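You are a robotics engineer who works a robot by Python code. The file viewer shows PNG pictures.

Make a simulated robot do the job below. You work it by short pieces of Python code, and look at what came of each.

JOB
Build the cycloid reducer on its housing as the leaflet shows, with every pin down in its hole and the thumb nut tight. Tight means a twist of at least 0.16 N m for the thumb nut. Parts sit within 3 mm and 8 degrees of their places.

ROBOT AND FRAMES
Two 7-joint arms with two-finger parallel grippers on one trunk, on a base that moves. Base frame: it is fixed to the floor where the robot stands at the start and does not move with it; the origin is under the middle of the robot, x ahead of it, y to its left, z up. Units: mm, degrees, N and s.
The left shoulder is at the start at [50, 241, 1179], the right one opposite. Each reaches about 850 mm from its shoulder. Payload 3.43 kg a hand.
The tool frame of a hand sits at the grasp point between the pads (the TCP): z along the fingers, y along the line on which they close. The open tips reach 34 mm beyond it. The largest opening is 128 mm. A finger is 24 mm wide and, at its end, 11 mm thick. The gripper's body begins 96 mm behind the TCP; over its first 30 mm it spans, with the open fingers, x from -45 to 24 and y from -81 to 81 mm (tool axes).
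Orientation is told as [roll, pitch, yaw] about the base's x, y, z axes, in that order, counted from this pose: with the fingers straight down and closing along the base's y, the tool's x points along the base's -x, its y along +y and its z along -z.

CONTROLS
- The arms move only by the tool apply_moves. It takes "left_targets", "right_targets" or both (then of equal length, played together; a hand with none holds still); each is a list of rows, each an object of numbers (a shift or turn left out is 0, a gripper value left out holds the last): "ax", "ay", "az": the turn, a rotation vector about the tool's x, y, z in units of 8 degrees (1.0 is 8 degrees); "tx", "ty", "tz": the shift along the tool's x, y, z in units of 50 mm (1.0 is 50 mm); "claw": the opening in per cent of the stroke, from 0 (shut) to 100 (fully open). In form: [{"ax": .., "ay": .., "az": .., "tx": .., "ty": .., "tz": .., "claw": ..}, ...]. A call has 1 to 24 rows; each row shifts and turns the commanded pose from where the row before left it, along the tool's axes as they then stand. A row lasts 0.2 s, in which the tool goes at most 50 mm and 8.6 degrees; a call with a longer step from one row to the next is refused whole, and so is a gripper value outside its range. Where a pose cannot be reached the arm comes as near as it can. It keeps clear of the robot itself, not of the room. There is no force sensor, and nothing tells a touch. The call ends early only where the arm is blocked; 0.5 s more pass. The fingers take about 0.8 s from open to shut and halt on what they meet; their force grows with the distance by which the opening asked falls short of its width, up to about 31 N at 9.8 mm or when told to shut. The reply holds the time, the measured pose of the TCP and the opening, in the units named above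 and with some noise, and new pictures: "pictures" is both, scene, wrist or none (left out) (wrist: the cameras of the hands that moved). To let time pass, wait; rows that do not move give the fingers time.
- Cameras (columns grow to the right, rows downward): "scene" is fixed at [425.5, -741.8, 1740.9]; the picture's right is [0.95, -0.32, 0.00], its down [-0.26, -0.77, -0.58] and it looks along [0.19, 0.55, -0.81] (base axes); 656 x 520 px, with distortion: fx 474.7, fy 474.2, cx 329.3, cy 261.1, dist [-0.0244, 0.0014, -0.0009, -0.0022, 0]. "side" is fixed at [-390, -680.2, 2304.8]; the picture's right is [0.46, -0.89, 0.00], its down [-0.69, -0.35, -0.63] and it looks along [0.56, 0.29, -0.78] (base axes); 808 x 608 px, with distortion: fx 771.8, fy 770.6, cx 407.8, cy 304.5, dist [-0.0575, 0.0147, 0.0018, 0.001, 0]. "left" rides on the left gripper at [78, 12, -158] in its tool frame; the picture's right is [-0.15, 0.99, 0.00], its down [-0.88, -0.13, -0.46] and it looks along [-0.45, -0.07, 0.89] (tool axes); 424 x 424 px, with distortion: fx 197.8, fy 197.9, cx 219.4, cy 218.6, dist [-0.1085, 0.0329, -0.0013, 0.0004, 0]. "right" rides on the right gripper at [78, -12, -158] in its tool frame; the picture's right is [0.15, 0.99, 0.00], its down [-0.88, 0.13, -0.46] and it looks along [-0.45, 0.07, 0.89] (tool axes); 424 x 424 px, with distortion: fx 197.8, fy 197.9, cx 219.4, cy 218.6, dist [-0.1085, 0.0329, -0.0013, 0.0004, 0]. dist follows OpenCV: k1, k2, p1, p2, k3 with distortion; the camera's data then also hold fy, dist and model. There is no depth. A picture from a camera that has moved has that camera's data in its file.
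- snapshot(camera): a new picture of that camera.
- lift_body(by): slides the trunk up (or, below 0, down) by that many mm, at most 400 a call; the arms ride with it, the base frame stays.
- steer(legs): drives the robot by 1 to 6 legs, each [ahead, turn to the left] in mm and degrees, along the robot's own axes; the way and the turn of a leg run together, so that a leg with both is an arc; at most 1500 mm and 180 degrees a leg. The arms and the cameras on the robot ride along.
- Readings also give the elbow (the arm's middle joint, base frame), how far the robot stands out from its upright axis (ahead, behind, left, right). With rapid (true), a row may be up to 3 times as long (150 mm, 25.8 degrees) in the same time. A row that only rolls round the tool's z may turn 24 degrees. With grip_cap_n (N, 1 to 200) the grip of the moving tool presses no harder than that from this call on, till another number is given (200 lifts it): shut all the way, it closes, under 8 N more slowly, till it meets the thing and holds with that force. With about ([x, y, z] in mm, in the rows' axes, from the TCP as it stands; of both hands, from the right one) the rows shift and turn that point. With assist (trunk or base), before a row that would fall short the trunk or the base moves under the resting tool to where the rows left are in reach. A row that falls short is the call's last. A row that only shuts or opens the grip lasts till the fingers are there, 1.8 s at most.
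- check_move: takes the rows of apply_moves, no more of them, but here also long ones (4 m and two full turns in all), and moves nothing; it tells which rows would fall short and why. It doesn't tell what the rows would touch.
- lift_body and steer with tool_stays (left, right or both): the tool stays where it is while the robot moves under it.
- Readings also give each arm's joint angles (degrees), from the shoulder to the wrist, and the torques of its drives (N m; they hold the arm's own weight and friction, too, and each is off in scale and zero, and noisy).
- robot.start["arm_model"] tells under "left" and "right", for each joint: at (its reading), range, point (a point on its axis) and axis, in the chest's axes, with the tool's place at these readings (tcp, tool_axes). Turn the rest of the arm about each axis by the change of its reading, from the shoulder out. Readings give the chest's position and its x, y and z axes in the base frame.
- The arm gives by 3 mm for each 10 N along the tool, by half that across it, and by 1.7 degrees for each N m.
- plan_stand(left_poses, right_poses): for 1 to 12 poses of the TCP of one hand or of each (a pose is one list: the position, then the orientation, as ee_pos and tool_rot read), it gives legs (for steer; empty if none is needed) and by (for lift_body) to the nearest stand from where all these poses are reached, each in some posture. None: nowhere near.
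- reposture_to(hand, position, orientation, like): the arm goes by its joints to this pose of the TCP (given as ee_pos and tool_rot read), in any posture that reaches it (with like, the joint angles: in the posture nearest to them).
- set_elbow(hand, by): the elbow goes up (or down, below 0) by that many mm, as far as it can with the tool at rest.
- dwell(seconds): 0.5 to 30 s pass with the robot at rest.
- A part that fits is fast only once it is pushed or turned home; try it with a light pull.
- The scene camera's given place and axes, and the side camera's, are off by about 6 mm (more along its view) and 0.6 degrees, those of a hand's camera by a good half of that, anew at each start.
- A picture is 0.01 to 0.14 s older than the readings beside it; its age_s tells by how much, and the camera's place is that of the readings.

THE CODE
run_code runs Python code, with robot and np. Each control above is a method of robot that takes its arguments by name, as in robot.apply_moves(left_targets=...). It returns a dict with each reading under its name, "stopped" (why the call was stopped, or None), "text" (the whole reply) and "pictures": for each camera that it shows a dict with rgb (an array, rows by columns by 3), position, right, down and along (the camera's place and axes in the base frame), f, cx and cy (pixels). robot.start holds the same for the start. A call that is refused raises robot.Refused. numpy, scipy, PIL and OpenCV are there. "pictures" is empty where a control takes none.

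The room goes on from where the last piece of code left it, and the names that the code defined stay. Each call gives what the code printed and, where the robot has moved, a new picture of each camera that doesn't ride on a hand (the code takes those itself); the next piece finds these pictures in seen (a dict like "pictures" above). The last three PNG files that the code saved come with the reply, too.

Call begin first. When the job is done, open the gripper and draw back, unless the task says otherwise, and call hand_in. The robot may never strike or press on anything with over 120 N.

Request:
begin()

```text
The code runs in /workdir/runs/start0.
time: 0.0
left_ee_pos: [451.7, 174.8, 1213.0]
left_tool_rot: [0.0, 0.0, 0.0]
left_opening: 127.8
left_joint angles: [138.4, 29.8, -112.5, 81.7, -50.2, 100.5, -132.8]
left_joint torques: [12.23, -0.13, 6.28, -3.39, 0.37, 0.1, 0.1]
left_elbow: [239.4, 380.7, 1382.6]
right_ee_pos: [388.6, -207.7, 1082.8]
right_tool_rot: [-0.1, 0.0, 0.0]
right_opening: 128.2
right_joint angles: [103.4, 49.7, -79.0, 113.5, -73.0, 105.6, -112.9]
right_joint torques: [11.16, -0.27, 5.99, -1.51, 0.01, 0.08, 0.01]
right_elbow: [259.5, -465.6, 1233.1]
trunk travel left (down, up): [-350.0, 51.0]
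robot x, y, heading: [-1.6, 2.0, -0.0]
stands out: [499.0, 280.0, 451.0, 529.0]
chest position: [-0.3, 0.1, 1178.5]
chest axes: [[1.0, 0.0, 0.0], [0.0, 1.0, 0.0], [0.0, 0.0, 1.0]]
at 0 s; pictures: scene, side
```

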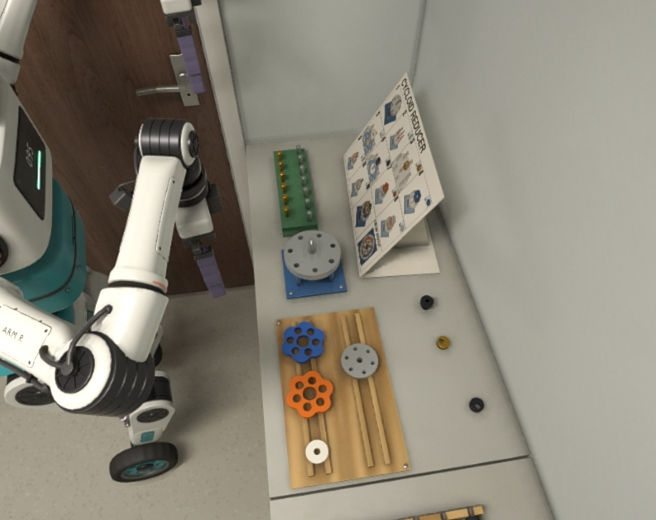

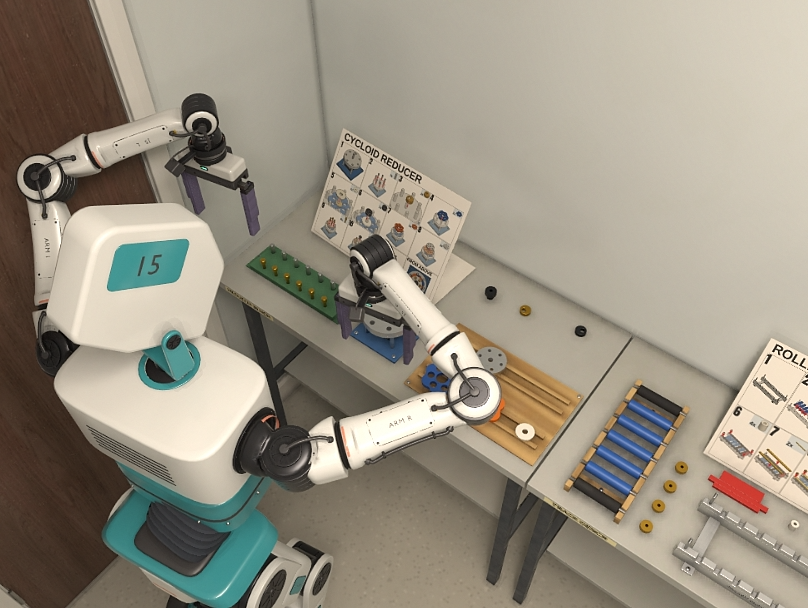

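```python
import json, os
from PIL import Image
print(robot.start.keys())
for k,v in robot.start.items():
    if k not in ('pictures','text'): print(k, v)
for c,p in robot.start['pictures'].items():
    print(c, {k:(v if k!='rgb' else v.shape) for k,v in p.items()})
r=robot.snapshot(camera='left'); pl=r['pictures']['left']
print({k:(v if k!='rgb' else v.shape) for k,v in pl.items()})
r=robot.snapshot(camera='right'); pr=r['pictures']['right']
print(r['text'])
Image.fromarray(np.hstack([pl['rgb'],pr['rgb']])).resize((1696,848),Image.LANCZOS).save('w.png')
s=robot.start['pictures']['scene']['rgb']
Image.fromarray(s[60:500,240:540]).resize((900,1320),Image.LANCZOS).save('s.png')
s=robot.start['pictures']['side']['rgb']
Image.fromarray(s[110:350,240:500]).resize((1300,1200),Image.LANCZOS).save('s2.png')
print(os.getcwd(), os.listdir('.'))
```

```text
dict_keys(['stopped', 'text', 'time', 'left_ee_pos', 'left_tool_rot', 'left_opening', 'left_joint angles', 'left_joint torques', 'left_elbow', 'right_ee_pos', 'right_tool_rot', 'right_opening', 'right_joint angles', 'right_joint torques', 'right_elbow', 'trunk travel left (down, up)', 'robot x, y, heading', 'stands out', 'chest position', 'chest axes', 'pictures', 'arm_model'])
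stopped None
time 0.0
left_ee_pos [451.7, 174.8, 1213.0]
left_tool_rot [0.0, 0.0, 0.0]
left_opening 127.8
left_joint angles [138.4, 29.8, -112.5, 81.7, -50.2, 100.5, -132.8]
left_joint torques [12.23, -0.13, 6.28, -3.39, 0.37, 0.1, 0.1]
left_elbow [239.4, 380.7, 1382.6]
right_ee_pos [388.6, -207.7, 1082.8]
right_tool_rot [-0.1, 0.0, 0.0]
right_opening 128.2
right_joint angles [103.4, 49.7, -79.0, 113.5, -73.0, 105.6, -112.9]
right_joint torques [11.16, -0.27, 5.99, -1.51, 0.01, 0.08, 0.01]
right_elbow [259.5, -465.6, 1233.1]
trunk travel left (down, up) [-350.0, 51.0]
robot x, y, heading [-1.6, 2.0, -0.0]
stands out [499.0, 280.0, 451.0, 529.0]
chest position [-0.3, 0.1, 1178.5]
chest axes [[1.0, 0.0, 0.0], [0.0, 1.0, 0.0], [0.0, 0.0, 1.0]]
arm_model {'left': {'at': [138.41, 29.78, -112.49, 81.67, -50.21, 100.49, -132.77], 'range': [[-66.0, 170.0], [-23.0, 147.0], [-147.0, 147.0], [2.0, 144.0], [-164.0, 164.0], [-115.0, 115.0], [-172.0, 172.0]], 'point': [[50.0, 176.8, 0.0], [50.0, 241.2, 0.0], [103.6, 287.3, 60.4], [240.4, 379.1, 203.0], [314.2, 321.9, 233.1], [450.5, 174.7, 270.3], [450.5, 174.7, 215.3]], 'axis': [[0.0, -1.0, 0.0], [-0.7479, 0.0, 0.6638], [-0.5762, -0.4966, -0.6491], [0.5649, 0.332, -0.7554], [-0.6678, 0.7216, -0.1823], [0.7339, 0.6792, 0.0001], [-0.0002, 0.0001, 1.0]], 'slides': [False, False, False, False, False, False, False], 'tcp': [450.5, 174.7, 34.3], 'tool_axes': [[-1.0, -0.0002, -0.0002], [-0.0002, 1.0, -0.0001], [0.0002, -0.0001, -1.0]]}, 'right': {'at': [103.45, 49.69, -79.03, 113.49, -73.03, 105.6, -112.9], 'range': [[-66.0, 170.0], [-23.0, 147.0], [-147.0, 147.0], [2.0, 144.0], [-164.0, 164.0], [-115.0, 115.0], [-172.0, 172.0]], 'point': [[50.0, -176.7, 0.0], [50.0, -241.1, 0.0], [108.5, -312.1, 14.0], [258.7, -464.8, 53.8], [311.9, -388.7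, 85.3], [388.7, -207.8, 140.3], [388.7, -207.8, 85.3]], 'axis': [[0.0, -1.0, 0.0], [0.2326, 0.0, -0.9726], [0.6292, -0.7625, 0.1505], [-0.3694, -0.1231, 0.9211], [0.3764, 0.8864, 0.2694], [-0.9204, 0.3909, 0.0], [0.0002, 0.0005, -1.0]], 'slides': [False, False, False, False, False, False, False], 'tcp': [388.7, -207.7, -95.7], 'tool_axes': [[-1.0, 0.0019, -0.0002], [0.0019, 1.0, 0.0005], [0.0002, 0.0005, -1.0]]}}
scene {'position': array([ 425.5, -741.8, 1740.9]), 'right': array([ 0.9475, -0.3197,  0.    ]), 'down': array([-0.2594, -0.7689, -0.5843]), 'along': array([ 0.1868,  0.5537, -0.8115]), 'f': 474.7, 'cx': 329.3, 'cy': 261.1, 'fy': 474.2, 'dist': array([-0.0244,  0.0014, -0.0009, -0.0022,  0.    ]), 'model': 'radial', 'age_s': 0.049, 'rgb': (520, 656, 3)}
right {'position': array([ 310.8, -218.5, 1242.5]), 'right': array([-1.436e-01,  9.896e-01,  6.000e-04]), 'down': array([0.8818, 0.1277, 0.454 ]), 'along': array([ 0.4493,  0.0657, -0.891 ]), 'f': 197.8, 'cx': 219.4, 'cy': 218.6, 'fy': 197.9, 'dist': array([-0.1085,  0.0329, -0.0013,  0.0004,  0.    ]), 'model': 'radial', 'age_s': 0.019, 'rgb': (424, 424, 3)}
left {'position': array([ 373. ,  184.9, 1370.3]), 'right': array([ 0.1464,  0.9893, -0.002 ]), 'down': array([ 0.8803, -0.1294,  0.4563]), 'along': array([ 0.451 , -0.0685, -0.8898]), 'f': 197.8, 'cx': 219.4, 'cy': 218.6, 'fy': 197.9, 'dist': array([-0.1085,  0.0329, -0.0013,  0.0004,  0.    ]), 'model': 'radial', 'age_s': 0.033, 'rgb': (424, 424, 3)}
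side {'position': array([-390. , -680.2, 2304.8]), 'right': array([ 0.4557, -0.8902,  0.    ]), 'down': array([-0.6909, -0.3536, -0.6306]), 'along': array([ 0.5613,  0.2873, -0.7761]), 'f': 771.8, 'cx': 407.8, 'cy': 304.5, 'fy': 770.6, 'dist': array([-0.0575,  0.0147,  0.0018,  0.001 ,  0.    ]), 'model': 'radial', 'age_s': 0.041, 'rgb': (608, 808, 3)}
{'position': array([ 373. ,  184.9, 1370.3]), 'right': array([ 0.1464,  0.9893, -0.002 ]), 'down': array([ 0.8803, -0.1294,  0.4563]), 'along': array([ 0.451 , -0.0685, -0.8898]), 'f': 197.8, 'cx': 219.4, 'cy': 218.6, 'fy': 197.9, 'dist': array([-0.1085,  0.0329, -0.0013,  0.0004,  0.    ]), 'model': 'radial', 'age_s': 0.033, 'rgb': (424, 424, 3)}
taken
/workdir/runs/start0 ['now.json', '.link', '.new', '.mark', 's.png', 'w.png', '.shown', 's2.png', 'printed.txt', 'pics']
at 0 s; pictures: w.png, s.png, s2.png
```

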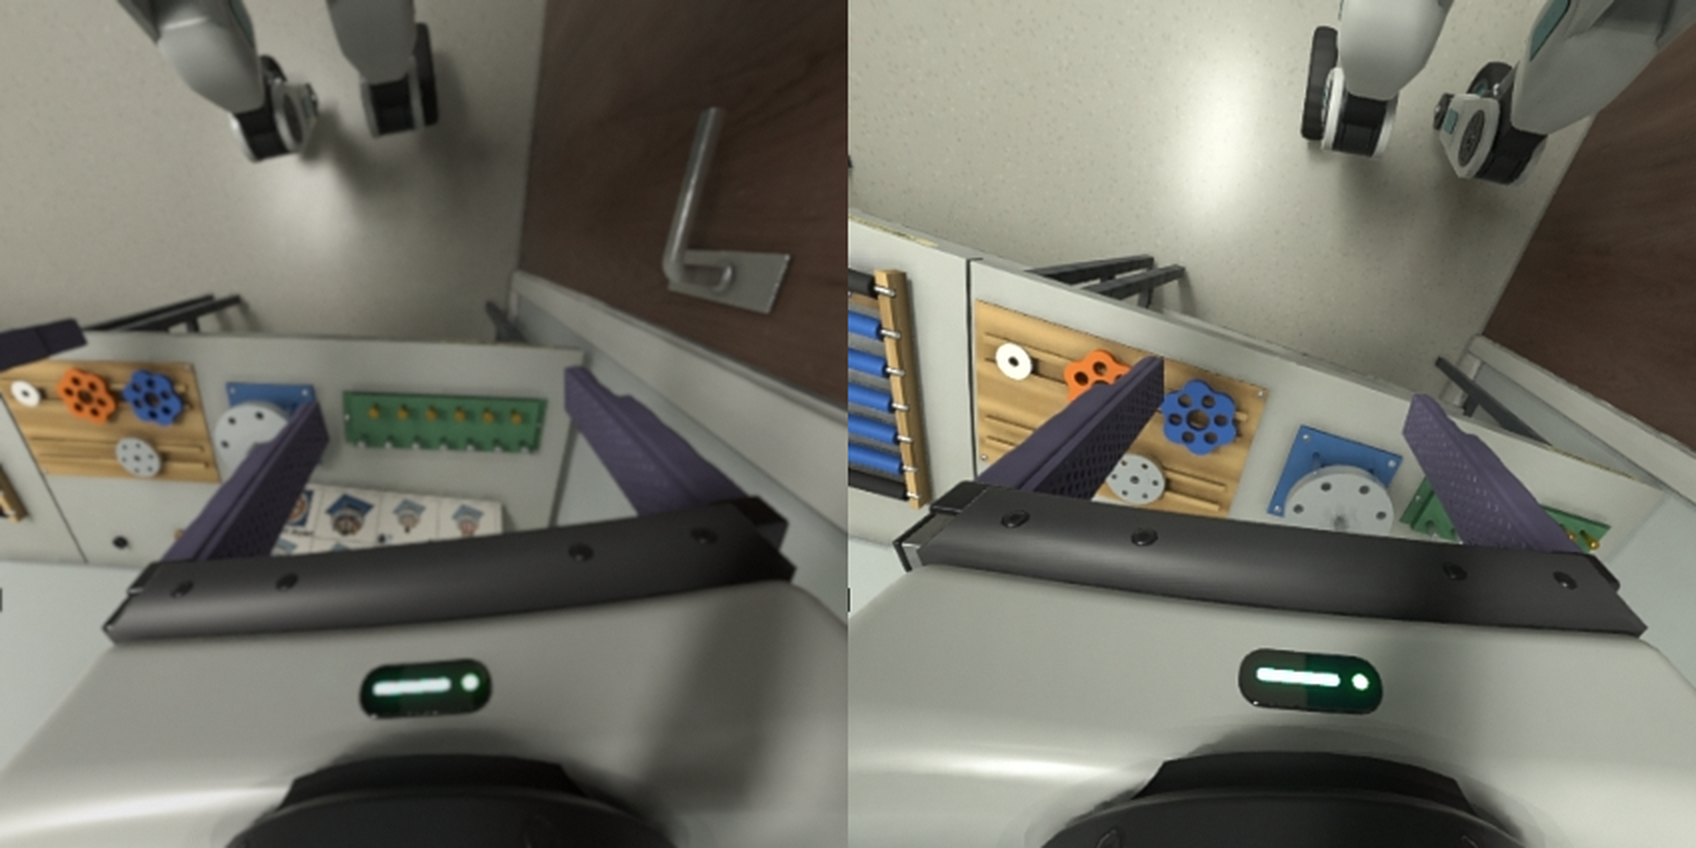

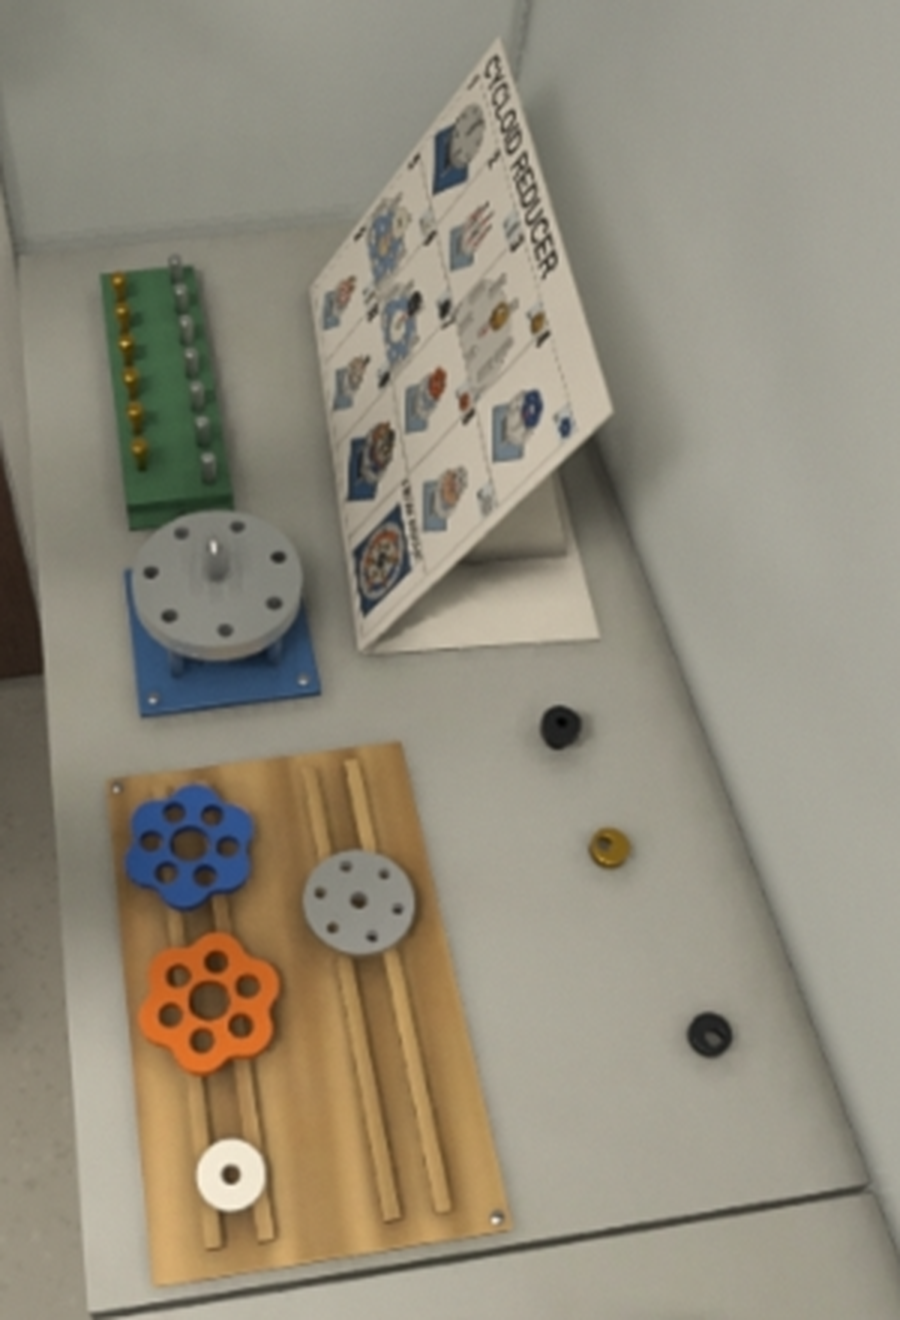

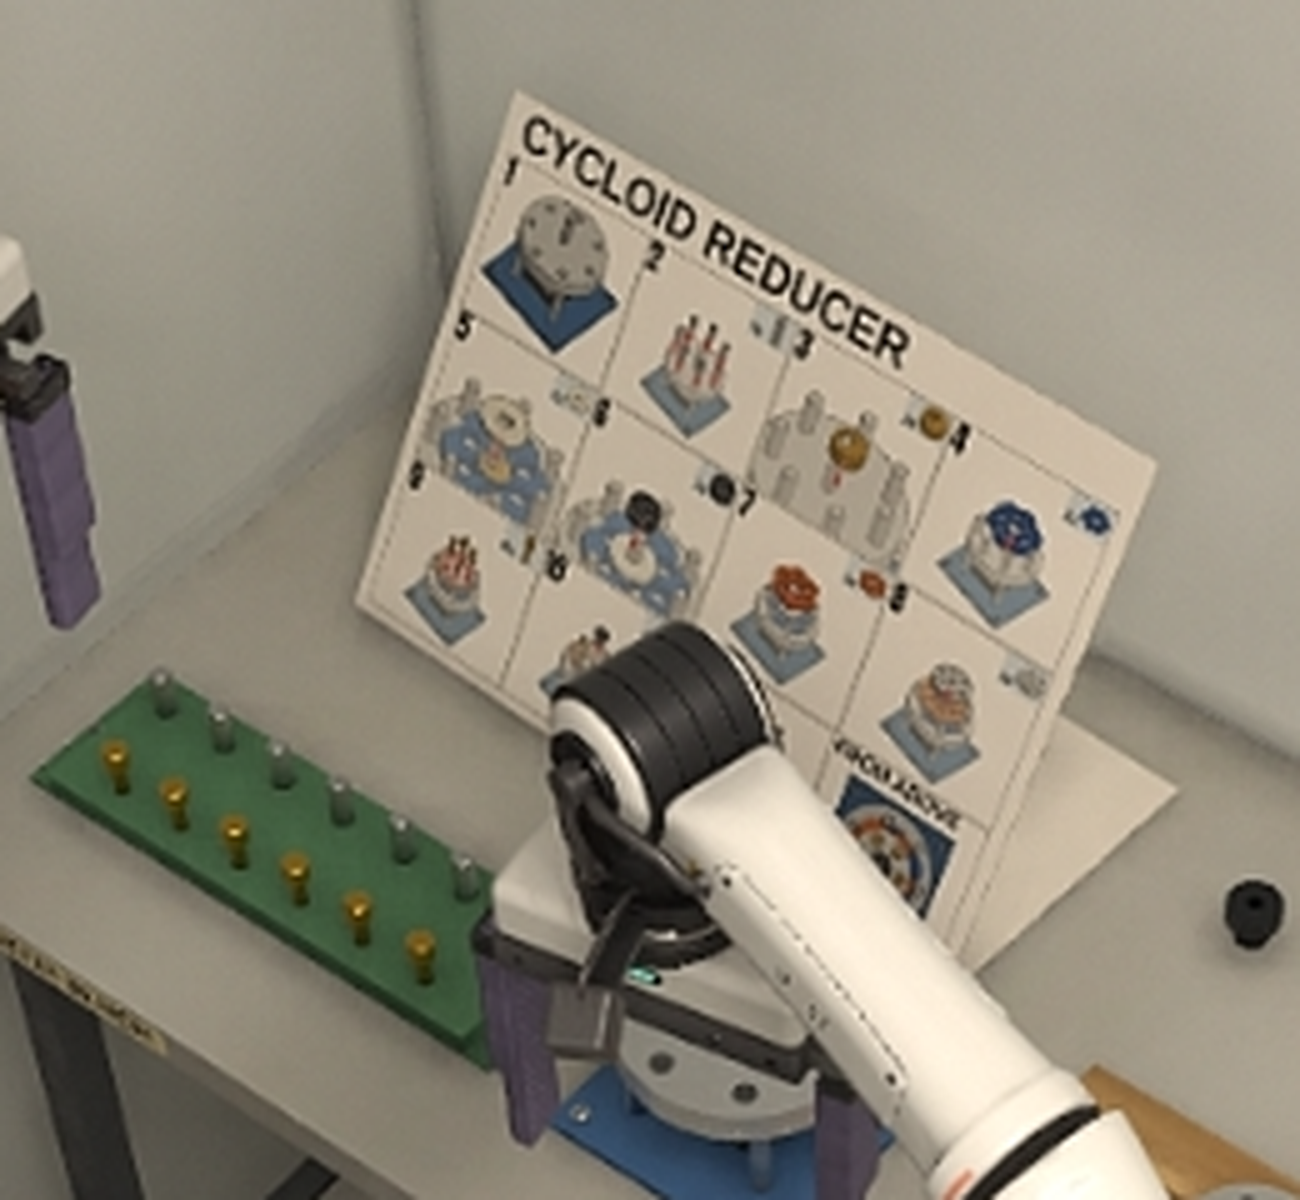

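```python
import cv2, pickle
from scipy.spatial.transform import Rotation as Rot
from scipy.optimize import least_squares
np.set_printoptions(precision=2, suppress=True, linewidth=160)
R0=np.diag([-1.,1,-1])
def rpy2R(rpy): return Rot.from_euler('xyz',rpy,degrees=True).as_matrix()@R0
def R2rpy(R): return Rot.from_matrix(R@R0.T).as_euler('xyz',degrees=True)
def K(p): return np.array([[p['f'],0,p['cx']],[0,p['fy'],p['cy']],[0,0,1.]])
def camR(p): return np.array([p['right'],p['down'],p['along']],float)
def proj(p,X):
    X=np.atleast_2d(np.array(X,float))
    c=(X-p['position'])@camR(p).T
    x=c[:,0]/c[:,2]; y=c[:,1]/c[:,2]
    k1,k2,p1,p2,k3=p['dist']; r2=x*x+y*y
    d=1+k1*r2+k2*r2*r2+k3*r2**3
    xd=x*d+2*p1*x*y+p2*(r2+2*x*x); yd=y*d+p1*(r2+2*y*y)+2*p2*x*y
    return np.stack([p['f']*xd+p['cx'],p['fy']*yd+p['cy']],1)
def ray(p,uv):
    uv=np.array(uv,float).reshape(-1,1,2)
    n=cv2.undistortPointsIter(uv,K(p),np.array(p['dist'],float),None,None,(cv2.TERM_CRITERIA_COUNT|cv2.TERM_CRITERIA_EPS,50,1e-9)).reshape(-1,2)
    d=np.c_[n,np.ones(len(n))]@camR(p)
    return d/np.linalg.norm(d,axis=1,keepdims=True)
def onz(p,uv,z):
    d=ray(p,uv); t=(z-p['position'][2])/d[:,2]
    return p['position']+d*t[:,None]
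def tri(obs):
    A=np.zeros((3,3));b=np.zeros(3)
    for p,uv in obs:
        d=ray(p,uv)[0]; M=np.eye(3)-np.outer(d,d); A+=M;b+=M@p['position']
    X=np.linalg.solve(A,b)
    return X,[np.round(proj(p,X)[0]-uv,1) for p,uv in obs]
S0=robot.start['pictures']['scene']; D0=robot.start['pictures']['side']
PL0=robot.start['pictures']['left']; PR0=robot.start['pictures']['right']
print('white',tri([(S0,(317,451.5)),(D0,(525,431.5)),(PR0,(82.7,180.5)),(PL0,(12.5,196))]))
print('grey',tri([(S0,(359.7,360.3)),(D0,(491,360)),(PR0,(144,240)),(PL0,(69,228))]))
print('blue',tri([(S0,(303.3,341.5)),(PR0,(175.5,208.5)),(PL0,(76.5,198.5))]))
print('nut',tri([(S0,(426.7,302)),(D0,(490.7,292))]))
print('brass',tri([(S0,(443,342.5)),(D0,(525,310.5))]))
print('blk',tri([(S0,(476.5,404.5)),(D0,(580.5,331))]))
print('leaf TL',tri([(S0,(406,72.5)),(D0,(343.5,128))]))
print('leaf TR',tri([(S0,(444,197.5)),(D0,(471.5,202.5))]))
print('leaf BL',tri([(S0,(343,157)),(D0,(311,230.5))]))
print('board corner',tri([(S0,(405.5,466)),(D0,(578,396.5))]))
print('pin0',tri([(S0,(279.5,153)),(D0,(263,260))]))
print('spin0',tri([(S0,(298,146.5)),(D0,(272.3,245.5))]))
```

```text
white (array([ 478.4 , -519.22,  812.14]), [array([ 0.9, -0. ]), array([-2.3,  2.3]), array([-0.8,  1.2]), array([-0.4,  0.7])])
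grey (array([ 618.17, -375.76,  816.84]), [array([1. , 0.6]), array([-2.8,  1.7]), array([-1.2,  0.7]), array([0. , 0.8])])
blue (array([ 517.16, -294.25,  814.91]), [array([-0.3,  0.3]), array([-0.1,  0.9]), array([ 0. , -0.5])])
nut (array([ 801.31, -301.26,  837.8 ]), [array([-0.1,  0.4]), array([-0.1, -0.3])])
brass (array([ 797.65, -395.96,  822.1 ]), [array([-0. ,  0.4]), array([-0.2, -0.3])])
blk (array([ 800.68, -538.66,  820.73]), [array([0. , 0.6]), array([-0.3, -0.3])])
leaf TL (array([ 931.14,  178.19, 1083.04]), [array([-0.1,  0.1]), array([ 0. , -0.1])])
leaf TR (array([ 832.97, -218.59, 1078.85]), [array([-0.1,  0.1]), array([ 0. , -0.1])])
leaf BL (array([789.77, 215.63, 824.69]), [array([ 0.1, -0.2]), array([0.1, 0.2])])
board corner (array([ 623.05, -596.24,  815.79]), [array([-0. , -0.3]), array([0.2, 0.1])])
pin0 (array([615.73, 246.94, 861.84]), [array([ 0. , -0.1]), array([0. , 0.1])])
spin0 (array([670.46, 255.35, 861.38]), [array([-0.1,  0.3]), array([-0.1, -0.3])])
at 0 s; pictures: none, as the robot has not moved
```

```python
from scipy.spatial.transform import Slerp
ST={}
def upd(r):
    for k,v in r.items():
        if k not in('pictures',) and v is not None: ST[k]=v
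    ST['stopped']=r.get('stopped')
    return r
upd(robot.start)
def meas(h): return np.array(ST[h+'_ee_pos'],float), rpy2R(ST[h+'_tool_rot'])
CMD={h:meas(h) for h in('left','right')}
def mkrows(p,R,p1,R1,mm=40,deg=7,n=None):
    p1=np.array(p1,float)
    rv=Rot.from_matrix(R.T@R1).as_rotvec(); ang=np.degrees(np.linalg.norm(rv))
    if n is None: n=max(1,int(np.ceil(np.linalg.norm(p1-p)/mm-1e-6)),int(np.ceil(ang/deg-1e-6)))
    rows=[];Rc=R.copy();dR=Rot.from_rotvec(rv/n).as_matrix()
    for i in range(n):
        t=Rc.T@((p1-p)/n)/50; a=np.degrees(rv/n)/8
        rows.append(dict(tx=float(t[0]),ty=float(t[1]),tz=float(t[2]),ax=float(a[0]),ay=float(a[1]),az=float(a[2])))
        Rc=Rc@dR
    return rows
def chk(h,p1,R1):
    p,R=CMD[h]; rows=mkrows(p,R,p1,R1,n=8)
    return robot.check_move(**{h+'_targets':rows})['text']
def go(h,p1,R1=None,mm=40,deg=7,claw=None,quiet=False,**kw):
    p,R=CMD[h]
    if R1 is None: R1=R
    p1=np.array(p1,float)
    rows=mkrows(p,R,p1,R1,mm,deg)
    if claw is not None: rows[0]['claw']=float(claw)
    for i in range(0,len(rows),24):
        r=upd(robot.apply_moves(**{h+'_targets':rows[i:i+24]},**kw))
        if r['stopped']: break
    CMD[h]=(p1,R1)
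    pm,Rm=meas(h)
    if r['stopped']:
        print('STOPPED',r['stopped'],r['text']); CMD[h]=(pm,Rm)
    if not quiet: print(h,'at',pm,ST[h+'_tool_rot'],'err',pm-p1,'rot err',np.degrees(Rot.from_matrix(Rm@R1.T).as_rotvec()),'open',ST[h+'_opening'])
    return r
def snap(c): return robot.snapshot(camera=c)['pictures'][c]
def save(a,name,s=2):
    if isinstance(a,dict): a=a['rgb']
    a=np.clip(a,0,255).astype(np.uint8)
    Image.fromarray(a).resize((int(a.shape[1]*s),int(a.shape[0]*s)),Image.LANCZOS).save(name)
print(onz(S0,[(245,146),(270,498),(528,457),(405,134)],800))
print('door handle',tri([(S0,(137,92)),(PL0,(356,56))]), tri([(S0,(183,89)),(PL0,(338,136))]))
TL=np.array([931.14,178.19,1083.04]);TR=np.array([832.97,-218.59,1078.85]);BL=np.array([789.77,215.63,824.69])
lu=(TR-TL)/np.linalg.norm(TR-TL); lv=BL-TL; lv-=lu*(lv@lu); print(np.linalg.norm(TR-TL),np.linalg.norm(lv)); lv/=np.linalg.norm(lv); ln=np.cross(lv,lu); print(lu,lv,ln)
def leafpose(h,u,v,d):
    z=-ln; x=lv; y=np.cross(z,x); R=np.c_[x,y,z]
    c=TL+lu*u+lv*v+ln*d
    return c-R@np.array([78,12 if h=='left' else -12,-158.]),R
p,R=leafpose('left',110,150,250); print(p,R2rpy(R)); print(chk('left',p,R))
```

```text
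[[ 540.11  378.45  800.  ]
 [ 372.43 -565.82  800.  ]
 [ 853.41 -655.65  800.  ]
 [1012.26  277.5   800.  ]]
door handle (array([ 306.57,  396.05, 1025.08]), [array([ 2.6, -0.1]), array([ 1.2, -5.5])]) (array([ 417.31,  378.22, 1023.34]), [array([ 2., -1.]), array([-0.6, -3.4])])
408.76554820581435 296.8701510662385
[-0.24 -0.97 -0.01] [-0.48  0.13 -0.87] [-0.85  0.2   0.49]
[ 789.73   87.69 1064.44] [  1.19 -60.49 -14.93]
every row is in reach
at 0 s; pictures: scene, side
```

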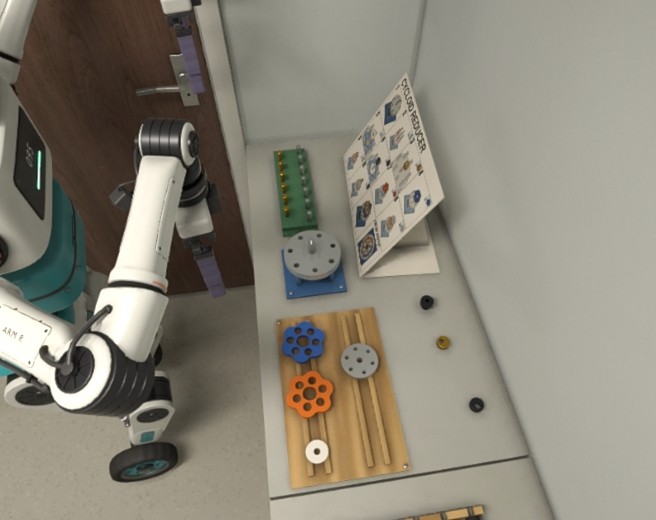

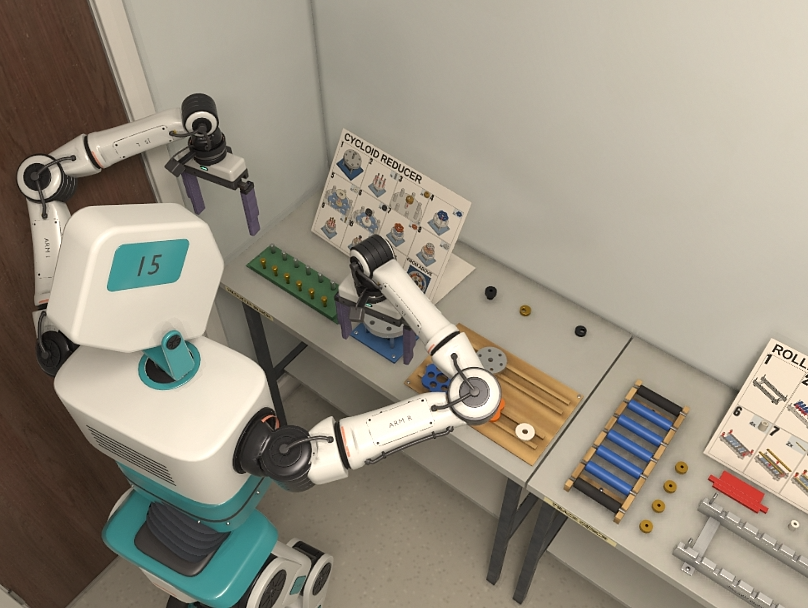

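```python
e1=np.array([np.cos(np.radians(-10)),np.sin(np.radians(-10)),0]); e2=np.array([-e1[1],e1[0],0])
def ab(X): X=np.atleast_2d(X); return np.c_[X@e1,X@e2,X[:,2]]
print('wheel',onz(S0,[(143,460),(178,452),(110,465)],80))
print('wheels PL',onz(PL0,[(122,78),(215,62),(130,78),(195,66)],80))
print('legs',ab(onz(D0,[(493,582),(518,601),(280,420)],0)))
save(D0['rgb'][280:608,180:620],'a.png',3)
save(S0['rgb'][250:520,0:300],'b.png',3)
print(robot.plan_stand(right_poses=[[800,-540,815,0,0,-10],[580,-120,900,0,0,-10]],left_poses=[[670,255,850,0,0,-10],[580,-120,900,0,0,-10]]))
```

```text
wheel [[ -39.96 -185.08   80.  ]
 [  74.59 -195.96   80.  ]
 [-145.79 -166.9    80.  ]]
wheels PL [[  64.11 -329.59   80.  ]
 [  77.87  201.54   80.  ]
 [  72.65 -283.97   80.  ]
 [  79.56   90.33   80.  ]]
legs [[ 527.12 -456.89    0.  ]
 [ 524.06 -547.01    0.  ]
 [ 553.77  433.69    0.  ]]
{'stopped': None, 'text': 'legs: [[0.0, -33.7], [270.4, 0.0], [0.0, 48.7]]\nby: -100.0', 'legs': [[0.0, -33.7], [270.4, 0.0], [0.0, 48.7]], 'by': -100.0, 'pictures': {}}
at 0 s; pictures: scene, side, a.png, b.png
```

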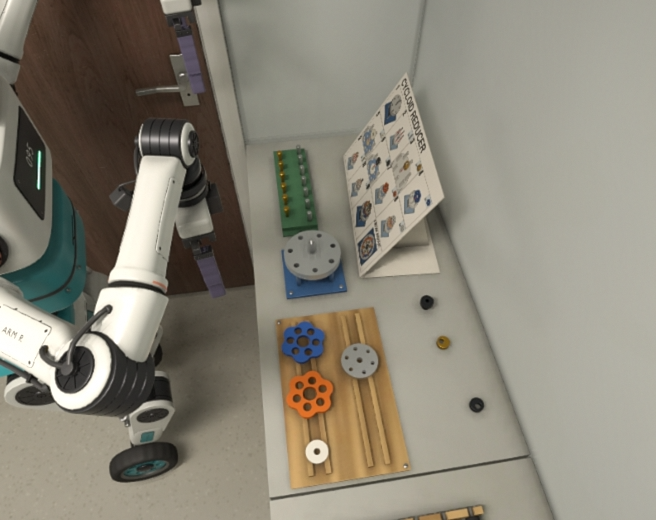

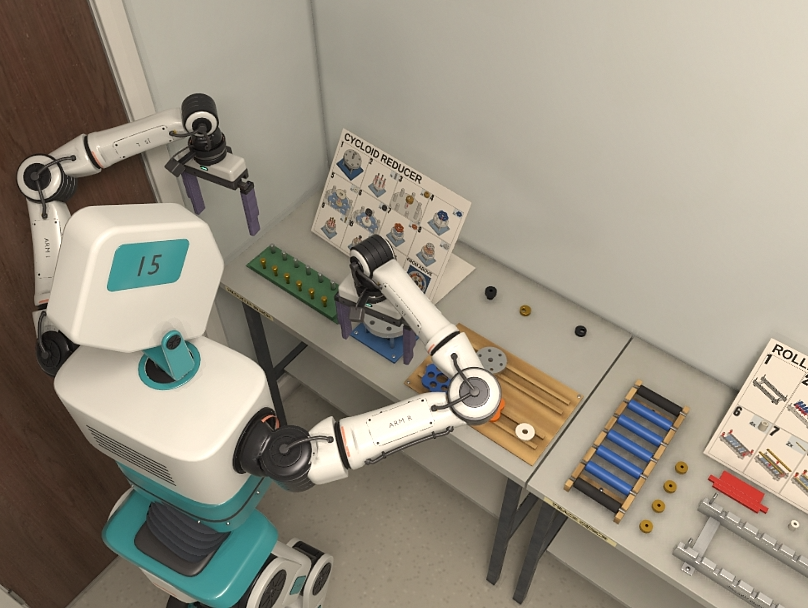

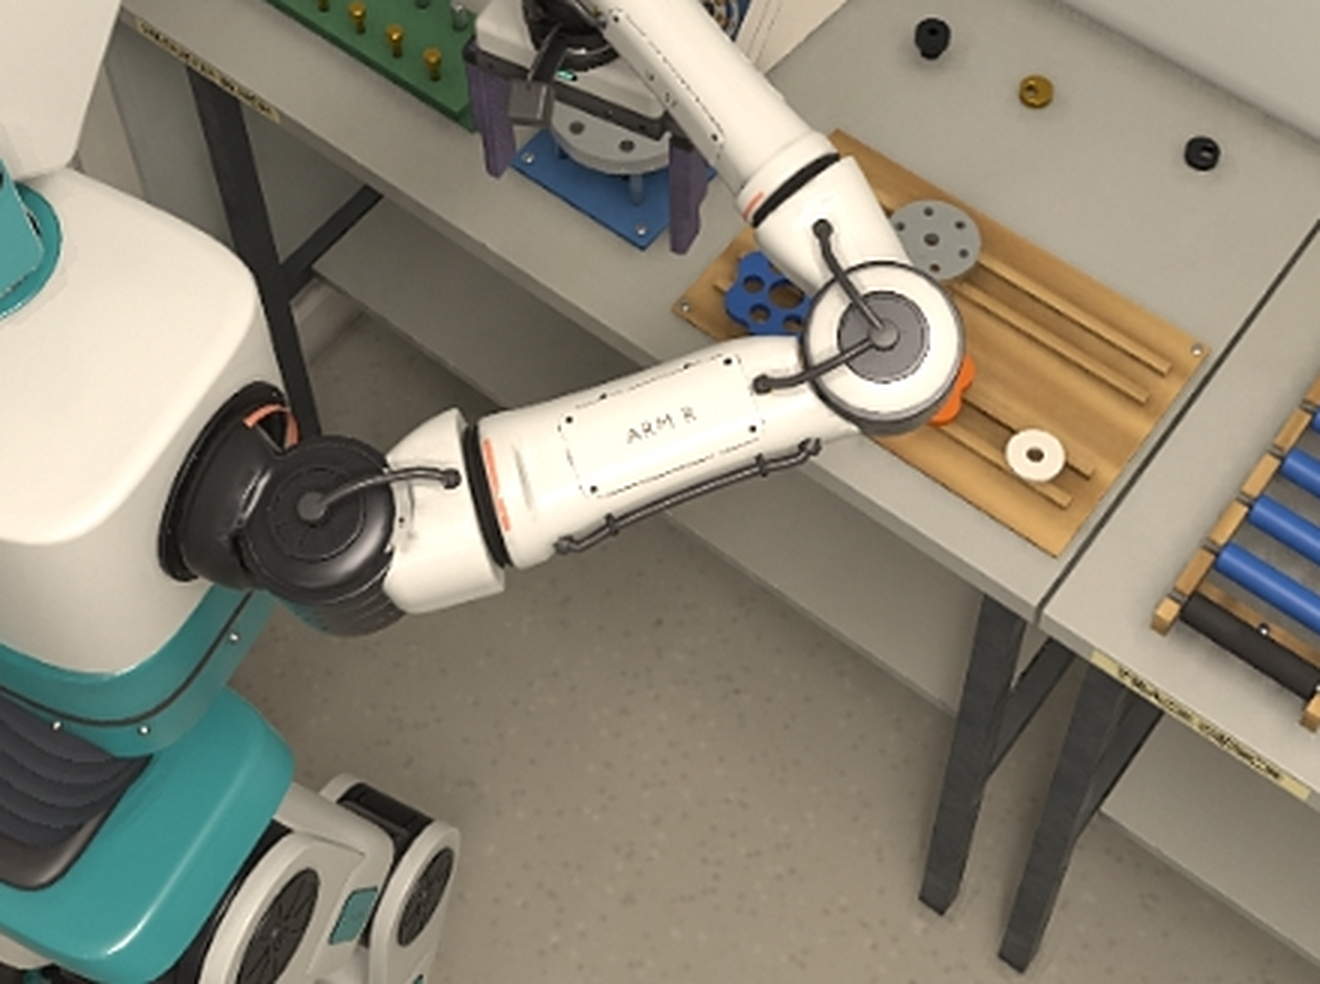

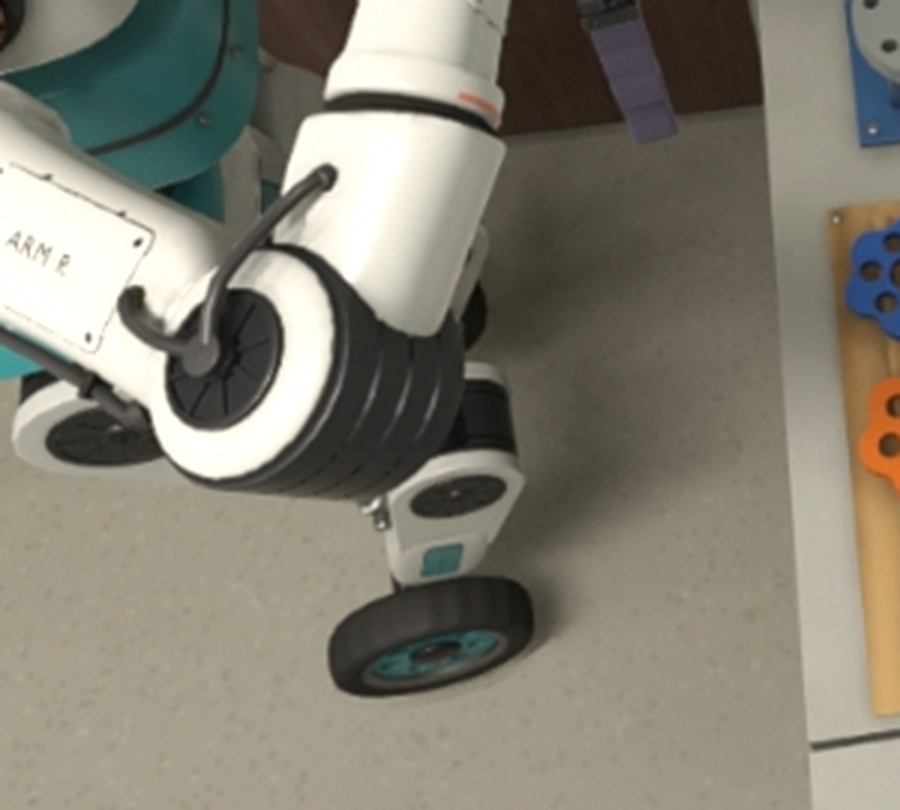

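```python
r=upd(robot.steer(legs=[[0,-55],[127,0],[0,45],[110,0]]))
print(r['text'])
CMD={h:meas(h) for h in('left','right')}
```

```text
time: 6.9
left_ee_pos: [653.0, -40.4, 1212.7]
left_tool_rot: [0.0, 0.0, -11.1]
left_opening: 127.8
left_joint angles: [138.3, 29.9, -112.3, 81.8, -50.3, 100.6, -132.7]
left_joint torques: [11.89, 0.0, 6.16, -3.54, 0.41, 0.18, 0.08]
left_elbow: [487.8, 201.0, 1382.9]
right_ee_pos: [519.3, -403.7, 1081.5]
right_tool_rot: [0.0, 0.0, -11.1]
right_opening: 128.2
right_joint angles: [103.4, 49.7, -78.9, 113.4, -73.1, 105.7, -113.0]
right_joint torques: [10.82, -0.1, 6.1, -2.05, 0.05, 0.1, -0.05]
right_elbow: [339.7, -632.1, 1230.9]
trunk travel left (down, up): [-350.0, 51.0]
robot x, y, heading: [175.4, -130.4, -10.8]
stands out: [499.0, 280.0, 452.0, 529.0]
chest position: [177.9, -125.6, 1180.2]
chest axes: [[0.9812, -0.193, -0.0007], [0.193, 0.9812, 0.0], [0.0007, -0.0002, 1.0]]
at 7 s; pictures: scene, side
```

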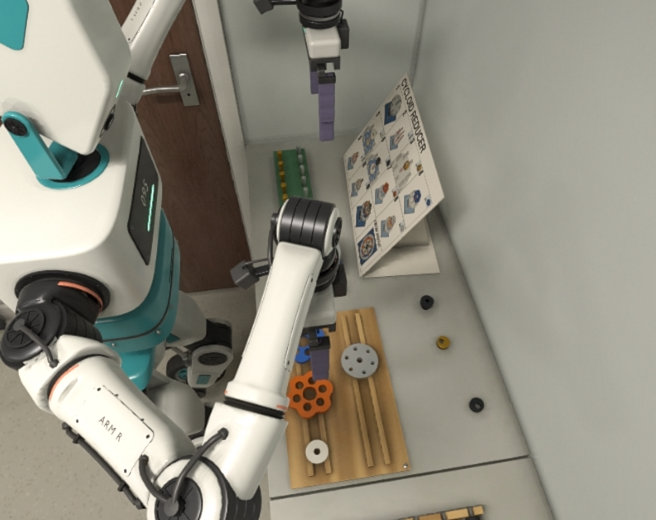

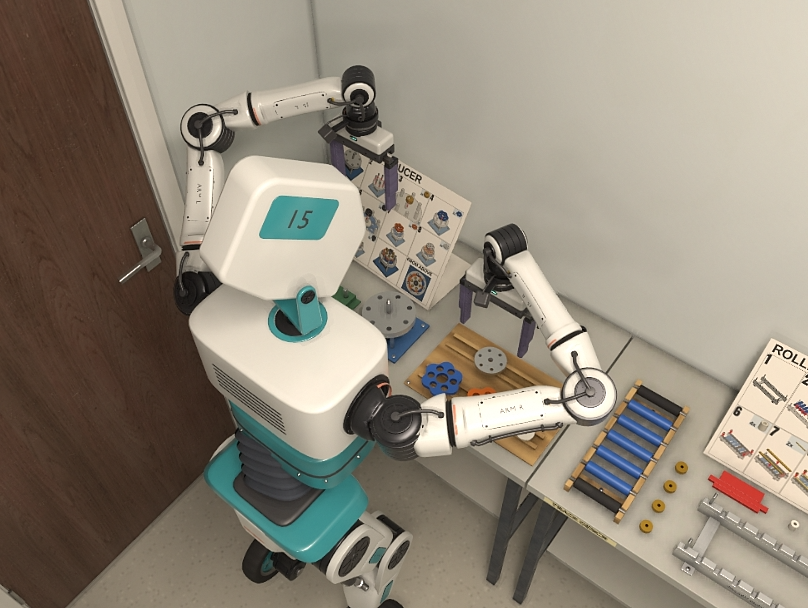

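```python
p,R=leafpose('left',200,120,300); print(p,R2rpy(R)); print(chk('left',p,R))
go('left',p,R)
print(ST['left_elbow'],ST['left_joint angles'])
P=snap('left'); save(P['rgb'][::-1,::-1],'a.png',3)
```

```text
[ 740.1     6.72 1114.26] [  1.19 -60.49 -14.93]
every row is in reach
left at [ 740.7    6.  1114.5] [1.2, -60.4, -15.1] err [ 0.6  -0.72  0.24] rot err [ 0.03  0.08 -0.16] open 127.8
[451.7, 337.2, 1280.2] [132.1, 61.6, -124.9, 133.8, -135.7, 60.8, -95.4]
at 9 s; pictures: scene, side, a.png
```

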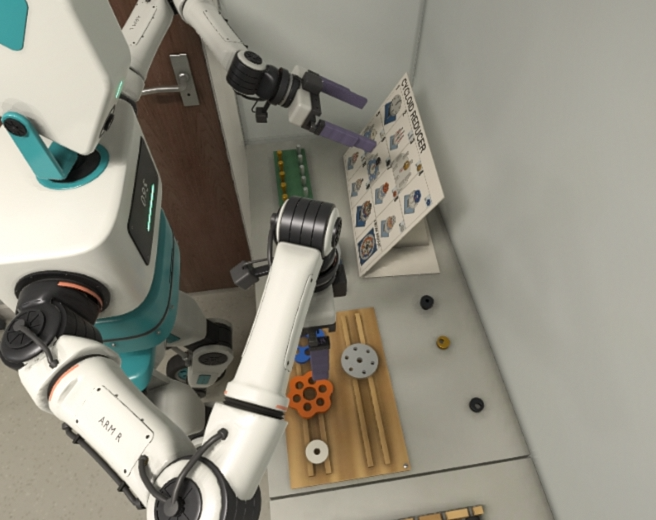

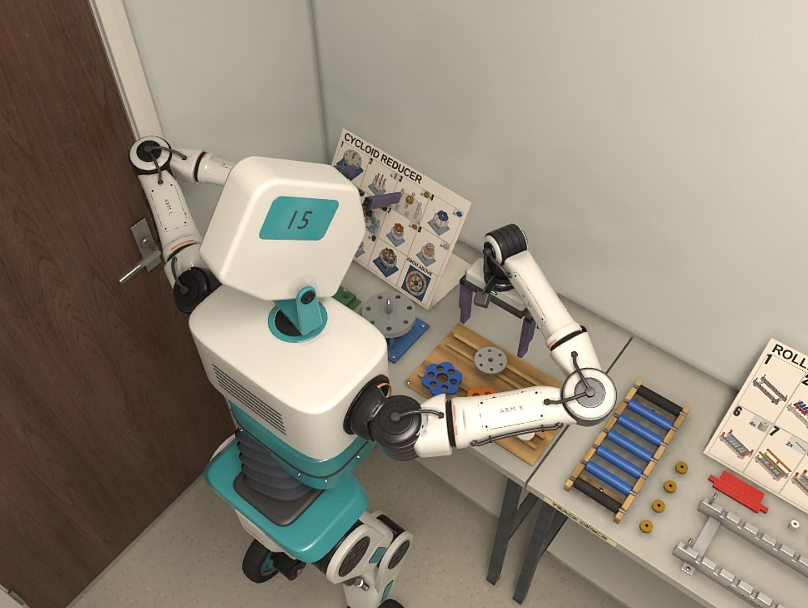

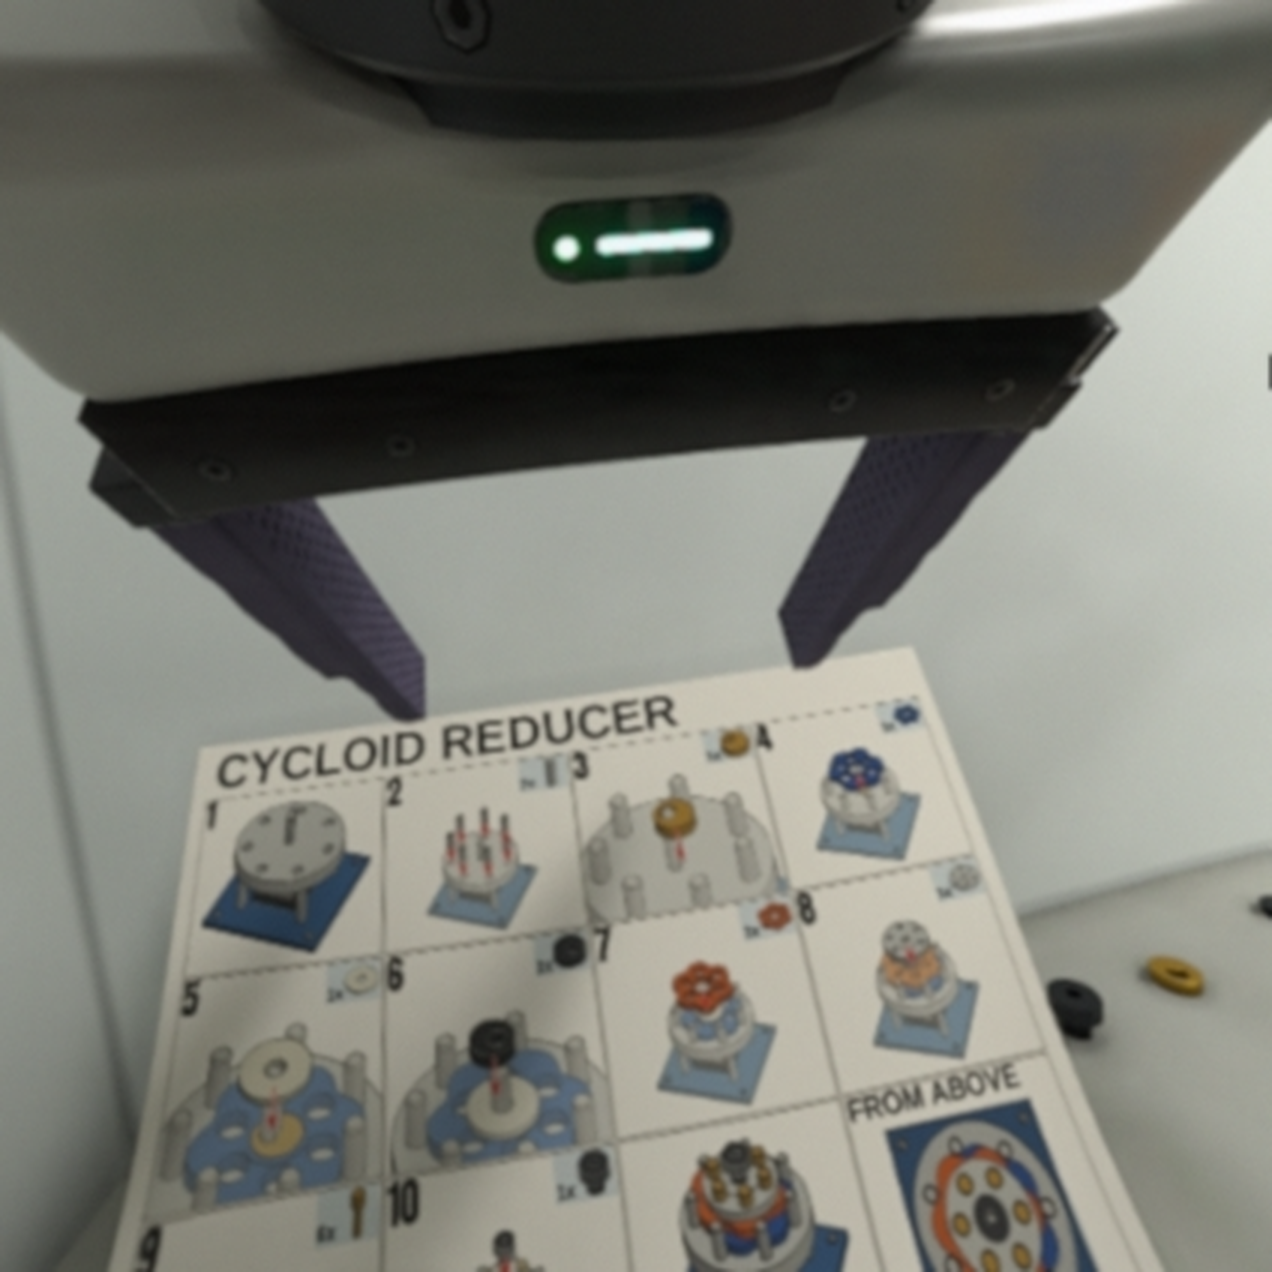

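```python
print(ST['stands out'],ST['left_joint torques'])
r=upd(robot.set_elbow(hand='left',by=110)); print(r['text'])
print(ab(np.array(ST['left_elbow'])))
print('floor line door',ab(onz(S0,[(180,292),(253,285)],0)))
print('wall/table line',ab(onz(S0,[(247,143),(330,134)],800)), ab(onz(D0,[(222,265),(310,196)],800)))
print('lock plate',ab(tri([(S0,(181,58)),(seen['side'],(141,222))])[0]))
```

```text
[565.0, 280.0, 573.0, 529.0] [9.77, -3.15, 7.53, -2.0, -0.51, 0.13, 0.11]
time: 10.2
left_ee_pos: [740.4, 6.0, 1114.6]
left_tool_rot: [1.3, -60.4, -15.2]
left_opening: 127.8
left_joint angles: [150.0, 51.4, -146.5, 133.7, -137.3, 50.8, -82.7]
left_joint torques: [9.26, -3.27, 6.58, -2.56, -0.43, 0.15, 0.14]
left_elbow: [431.8, 313.7, 1348.5]
left hand out of reach, approached as far as the arm can: row 1
right_ee_pos: [519.1, -403.9, 1082.0]
right_tool_rot: [0.0, 0.0, -11.2]
right_opening: 128.2
right_joint angles: [103.4, 49.7, -78.9, 113.4, -73.0, 105.7, -113.0]
right_joint torques: [10.9, -0.45, 5.66, -1.38, -0.08, -0.03, 0.02]
right_elbow: [340.8, -631.0, 1236.3]
trunk travel left (down, up): [-350.0, 51.0]
robot x, y, heading: [175.9, -130.5, -10.8]
stands out: [566.0, 280.0, 547.0, 529.0]
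chest position: [177.6, -125.8, 1180.2]
chest axes: [[0.9812, -0.193, 0.0001], [0.193, 0.9812, 0.0003], [-0.0002, -0.0003, 1.0]]
[[ 370.77  383.92 1348.5 ]]
floor line door [[ 74.04 516.57   0.  ]
 [388.05 505.56   0.  ]]
wall/table line [[472.72 479.04 800.  ]
 [723.38 482.58 800.  ]] [[521.12 471.39 800.  ]
 [859.06 462.54 800.  ]]
lock plate [[ 350.57  479.9  1086.78]]
at 10 s; pictures: scene, side
```

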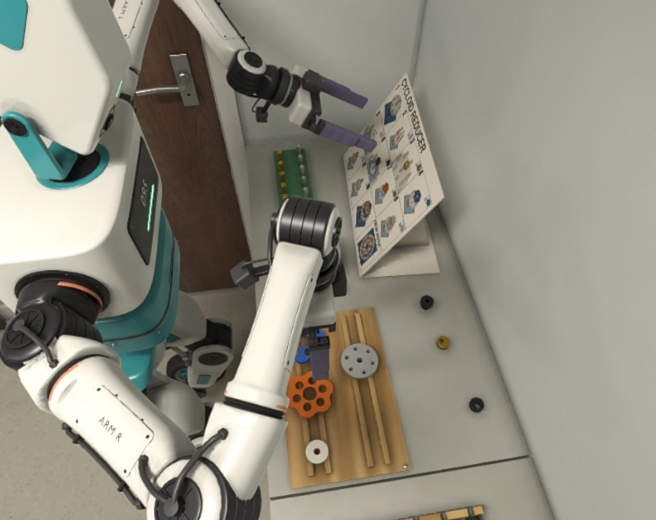

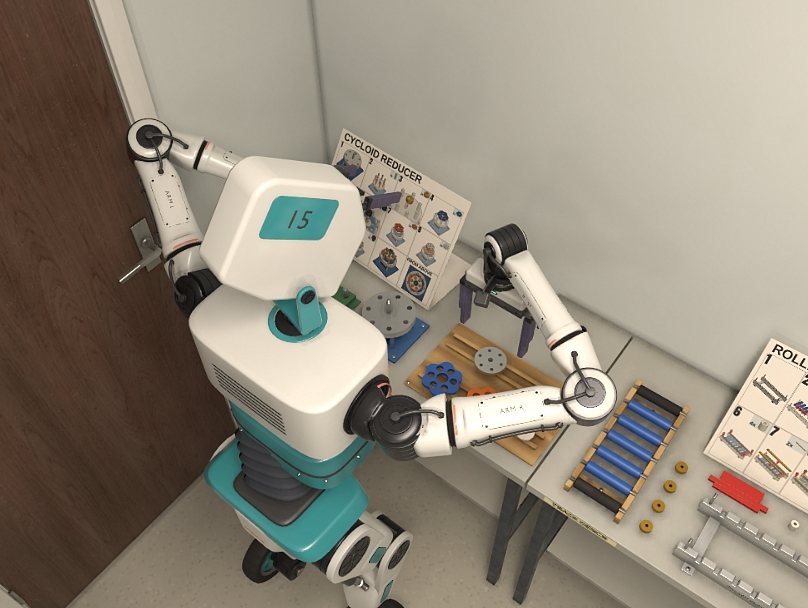

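```python
r=upd(robot.steer(legs=[[-150,0],[0,-25],[165,0],[0,25.8]]))
print(r['stopped'],ST['chest position'],ST['chest axes'],ab(np.array(ST['chest position'])),ST['stands out'])
CMD={h:meas(h) for h in('left','right')}
print(CMD)
```

```text
None [163.2, -192.2, 1178.0] [[0.9832, -0.1825, 0.0], [0.1825, 0.9832, -0.0002], [0.0001, 0.0002, 1.0]] [[ 194.1  -160.94 1178.  ]] [566.0, 280.0, 548.0, 529.0]
{'left': (array([ 724.6,  -55.8, 1113.8]), array([[-0.48,  0.23,  0.85],
       [ 0.12,  0.97, -0.19],
       [-0.87,  0.01, -0.5 ]])), 'right': (array([ 508. , -467.1, 1083.5]), array([[-0.98,  0.18,  0.  ],
       [ 0.18,  0.98,  0.  ],
       [ 0.  ,  0.  , -1.  ]]))}
at 16 s; pictures: scene, side
```

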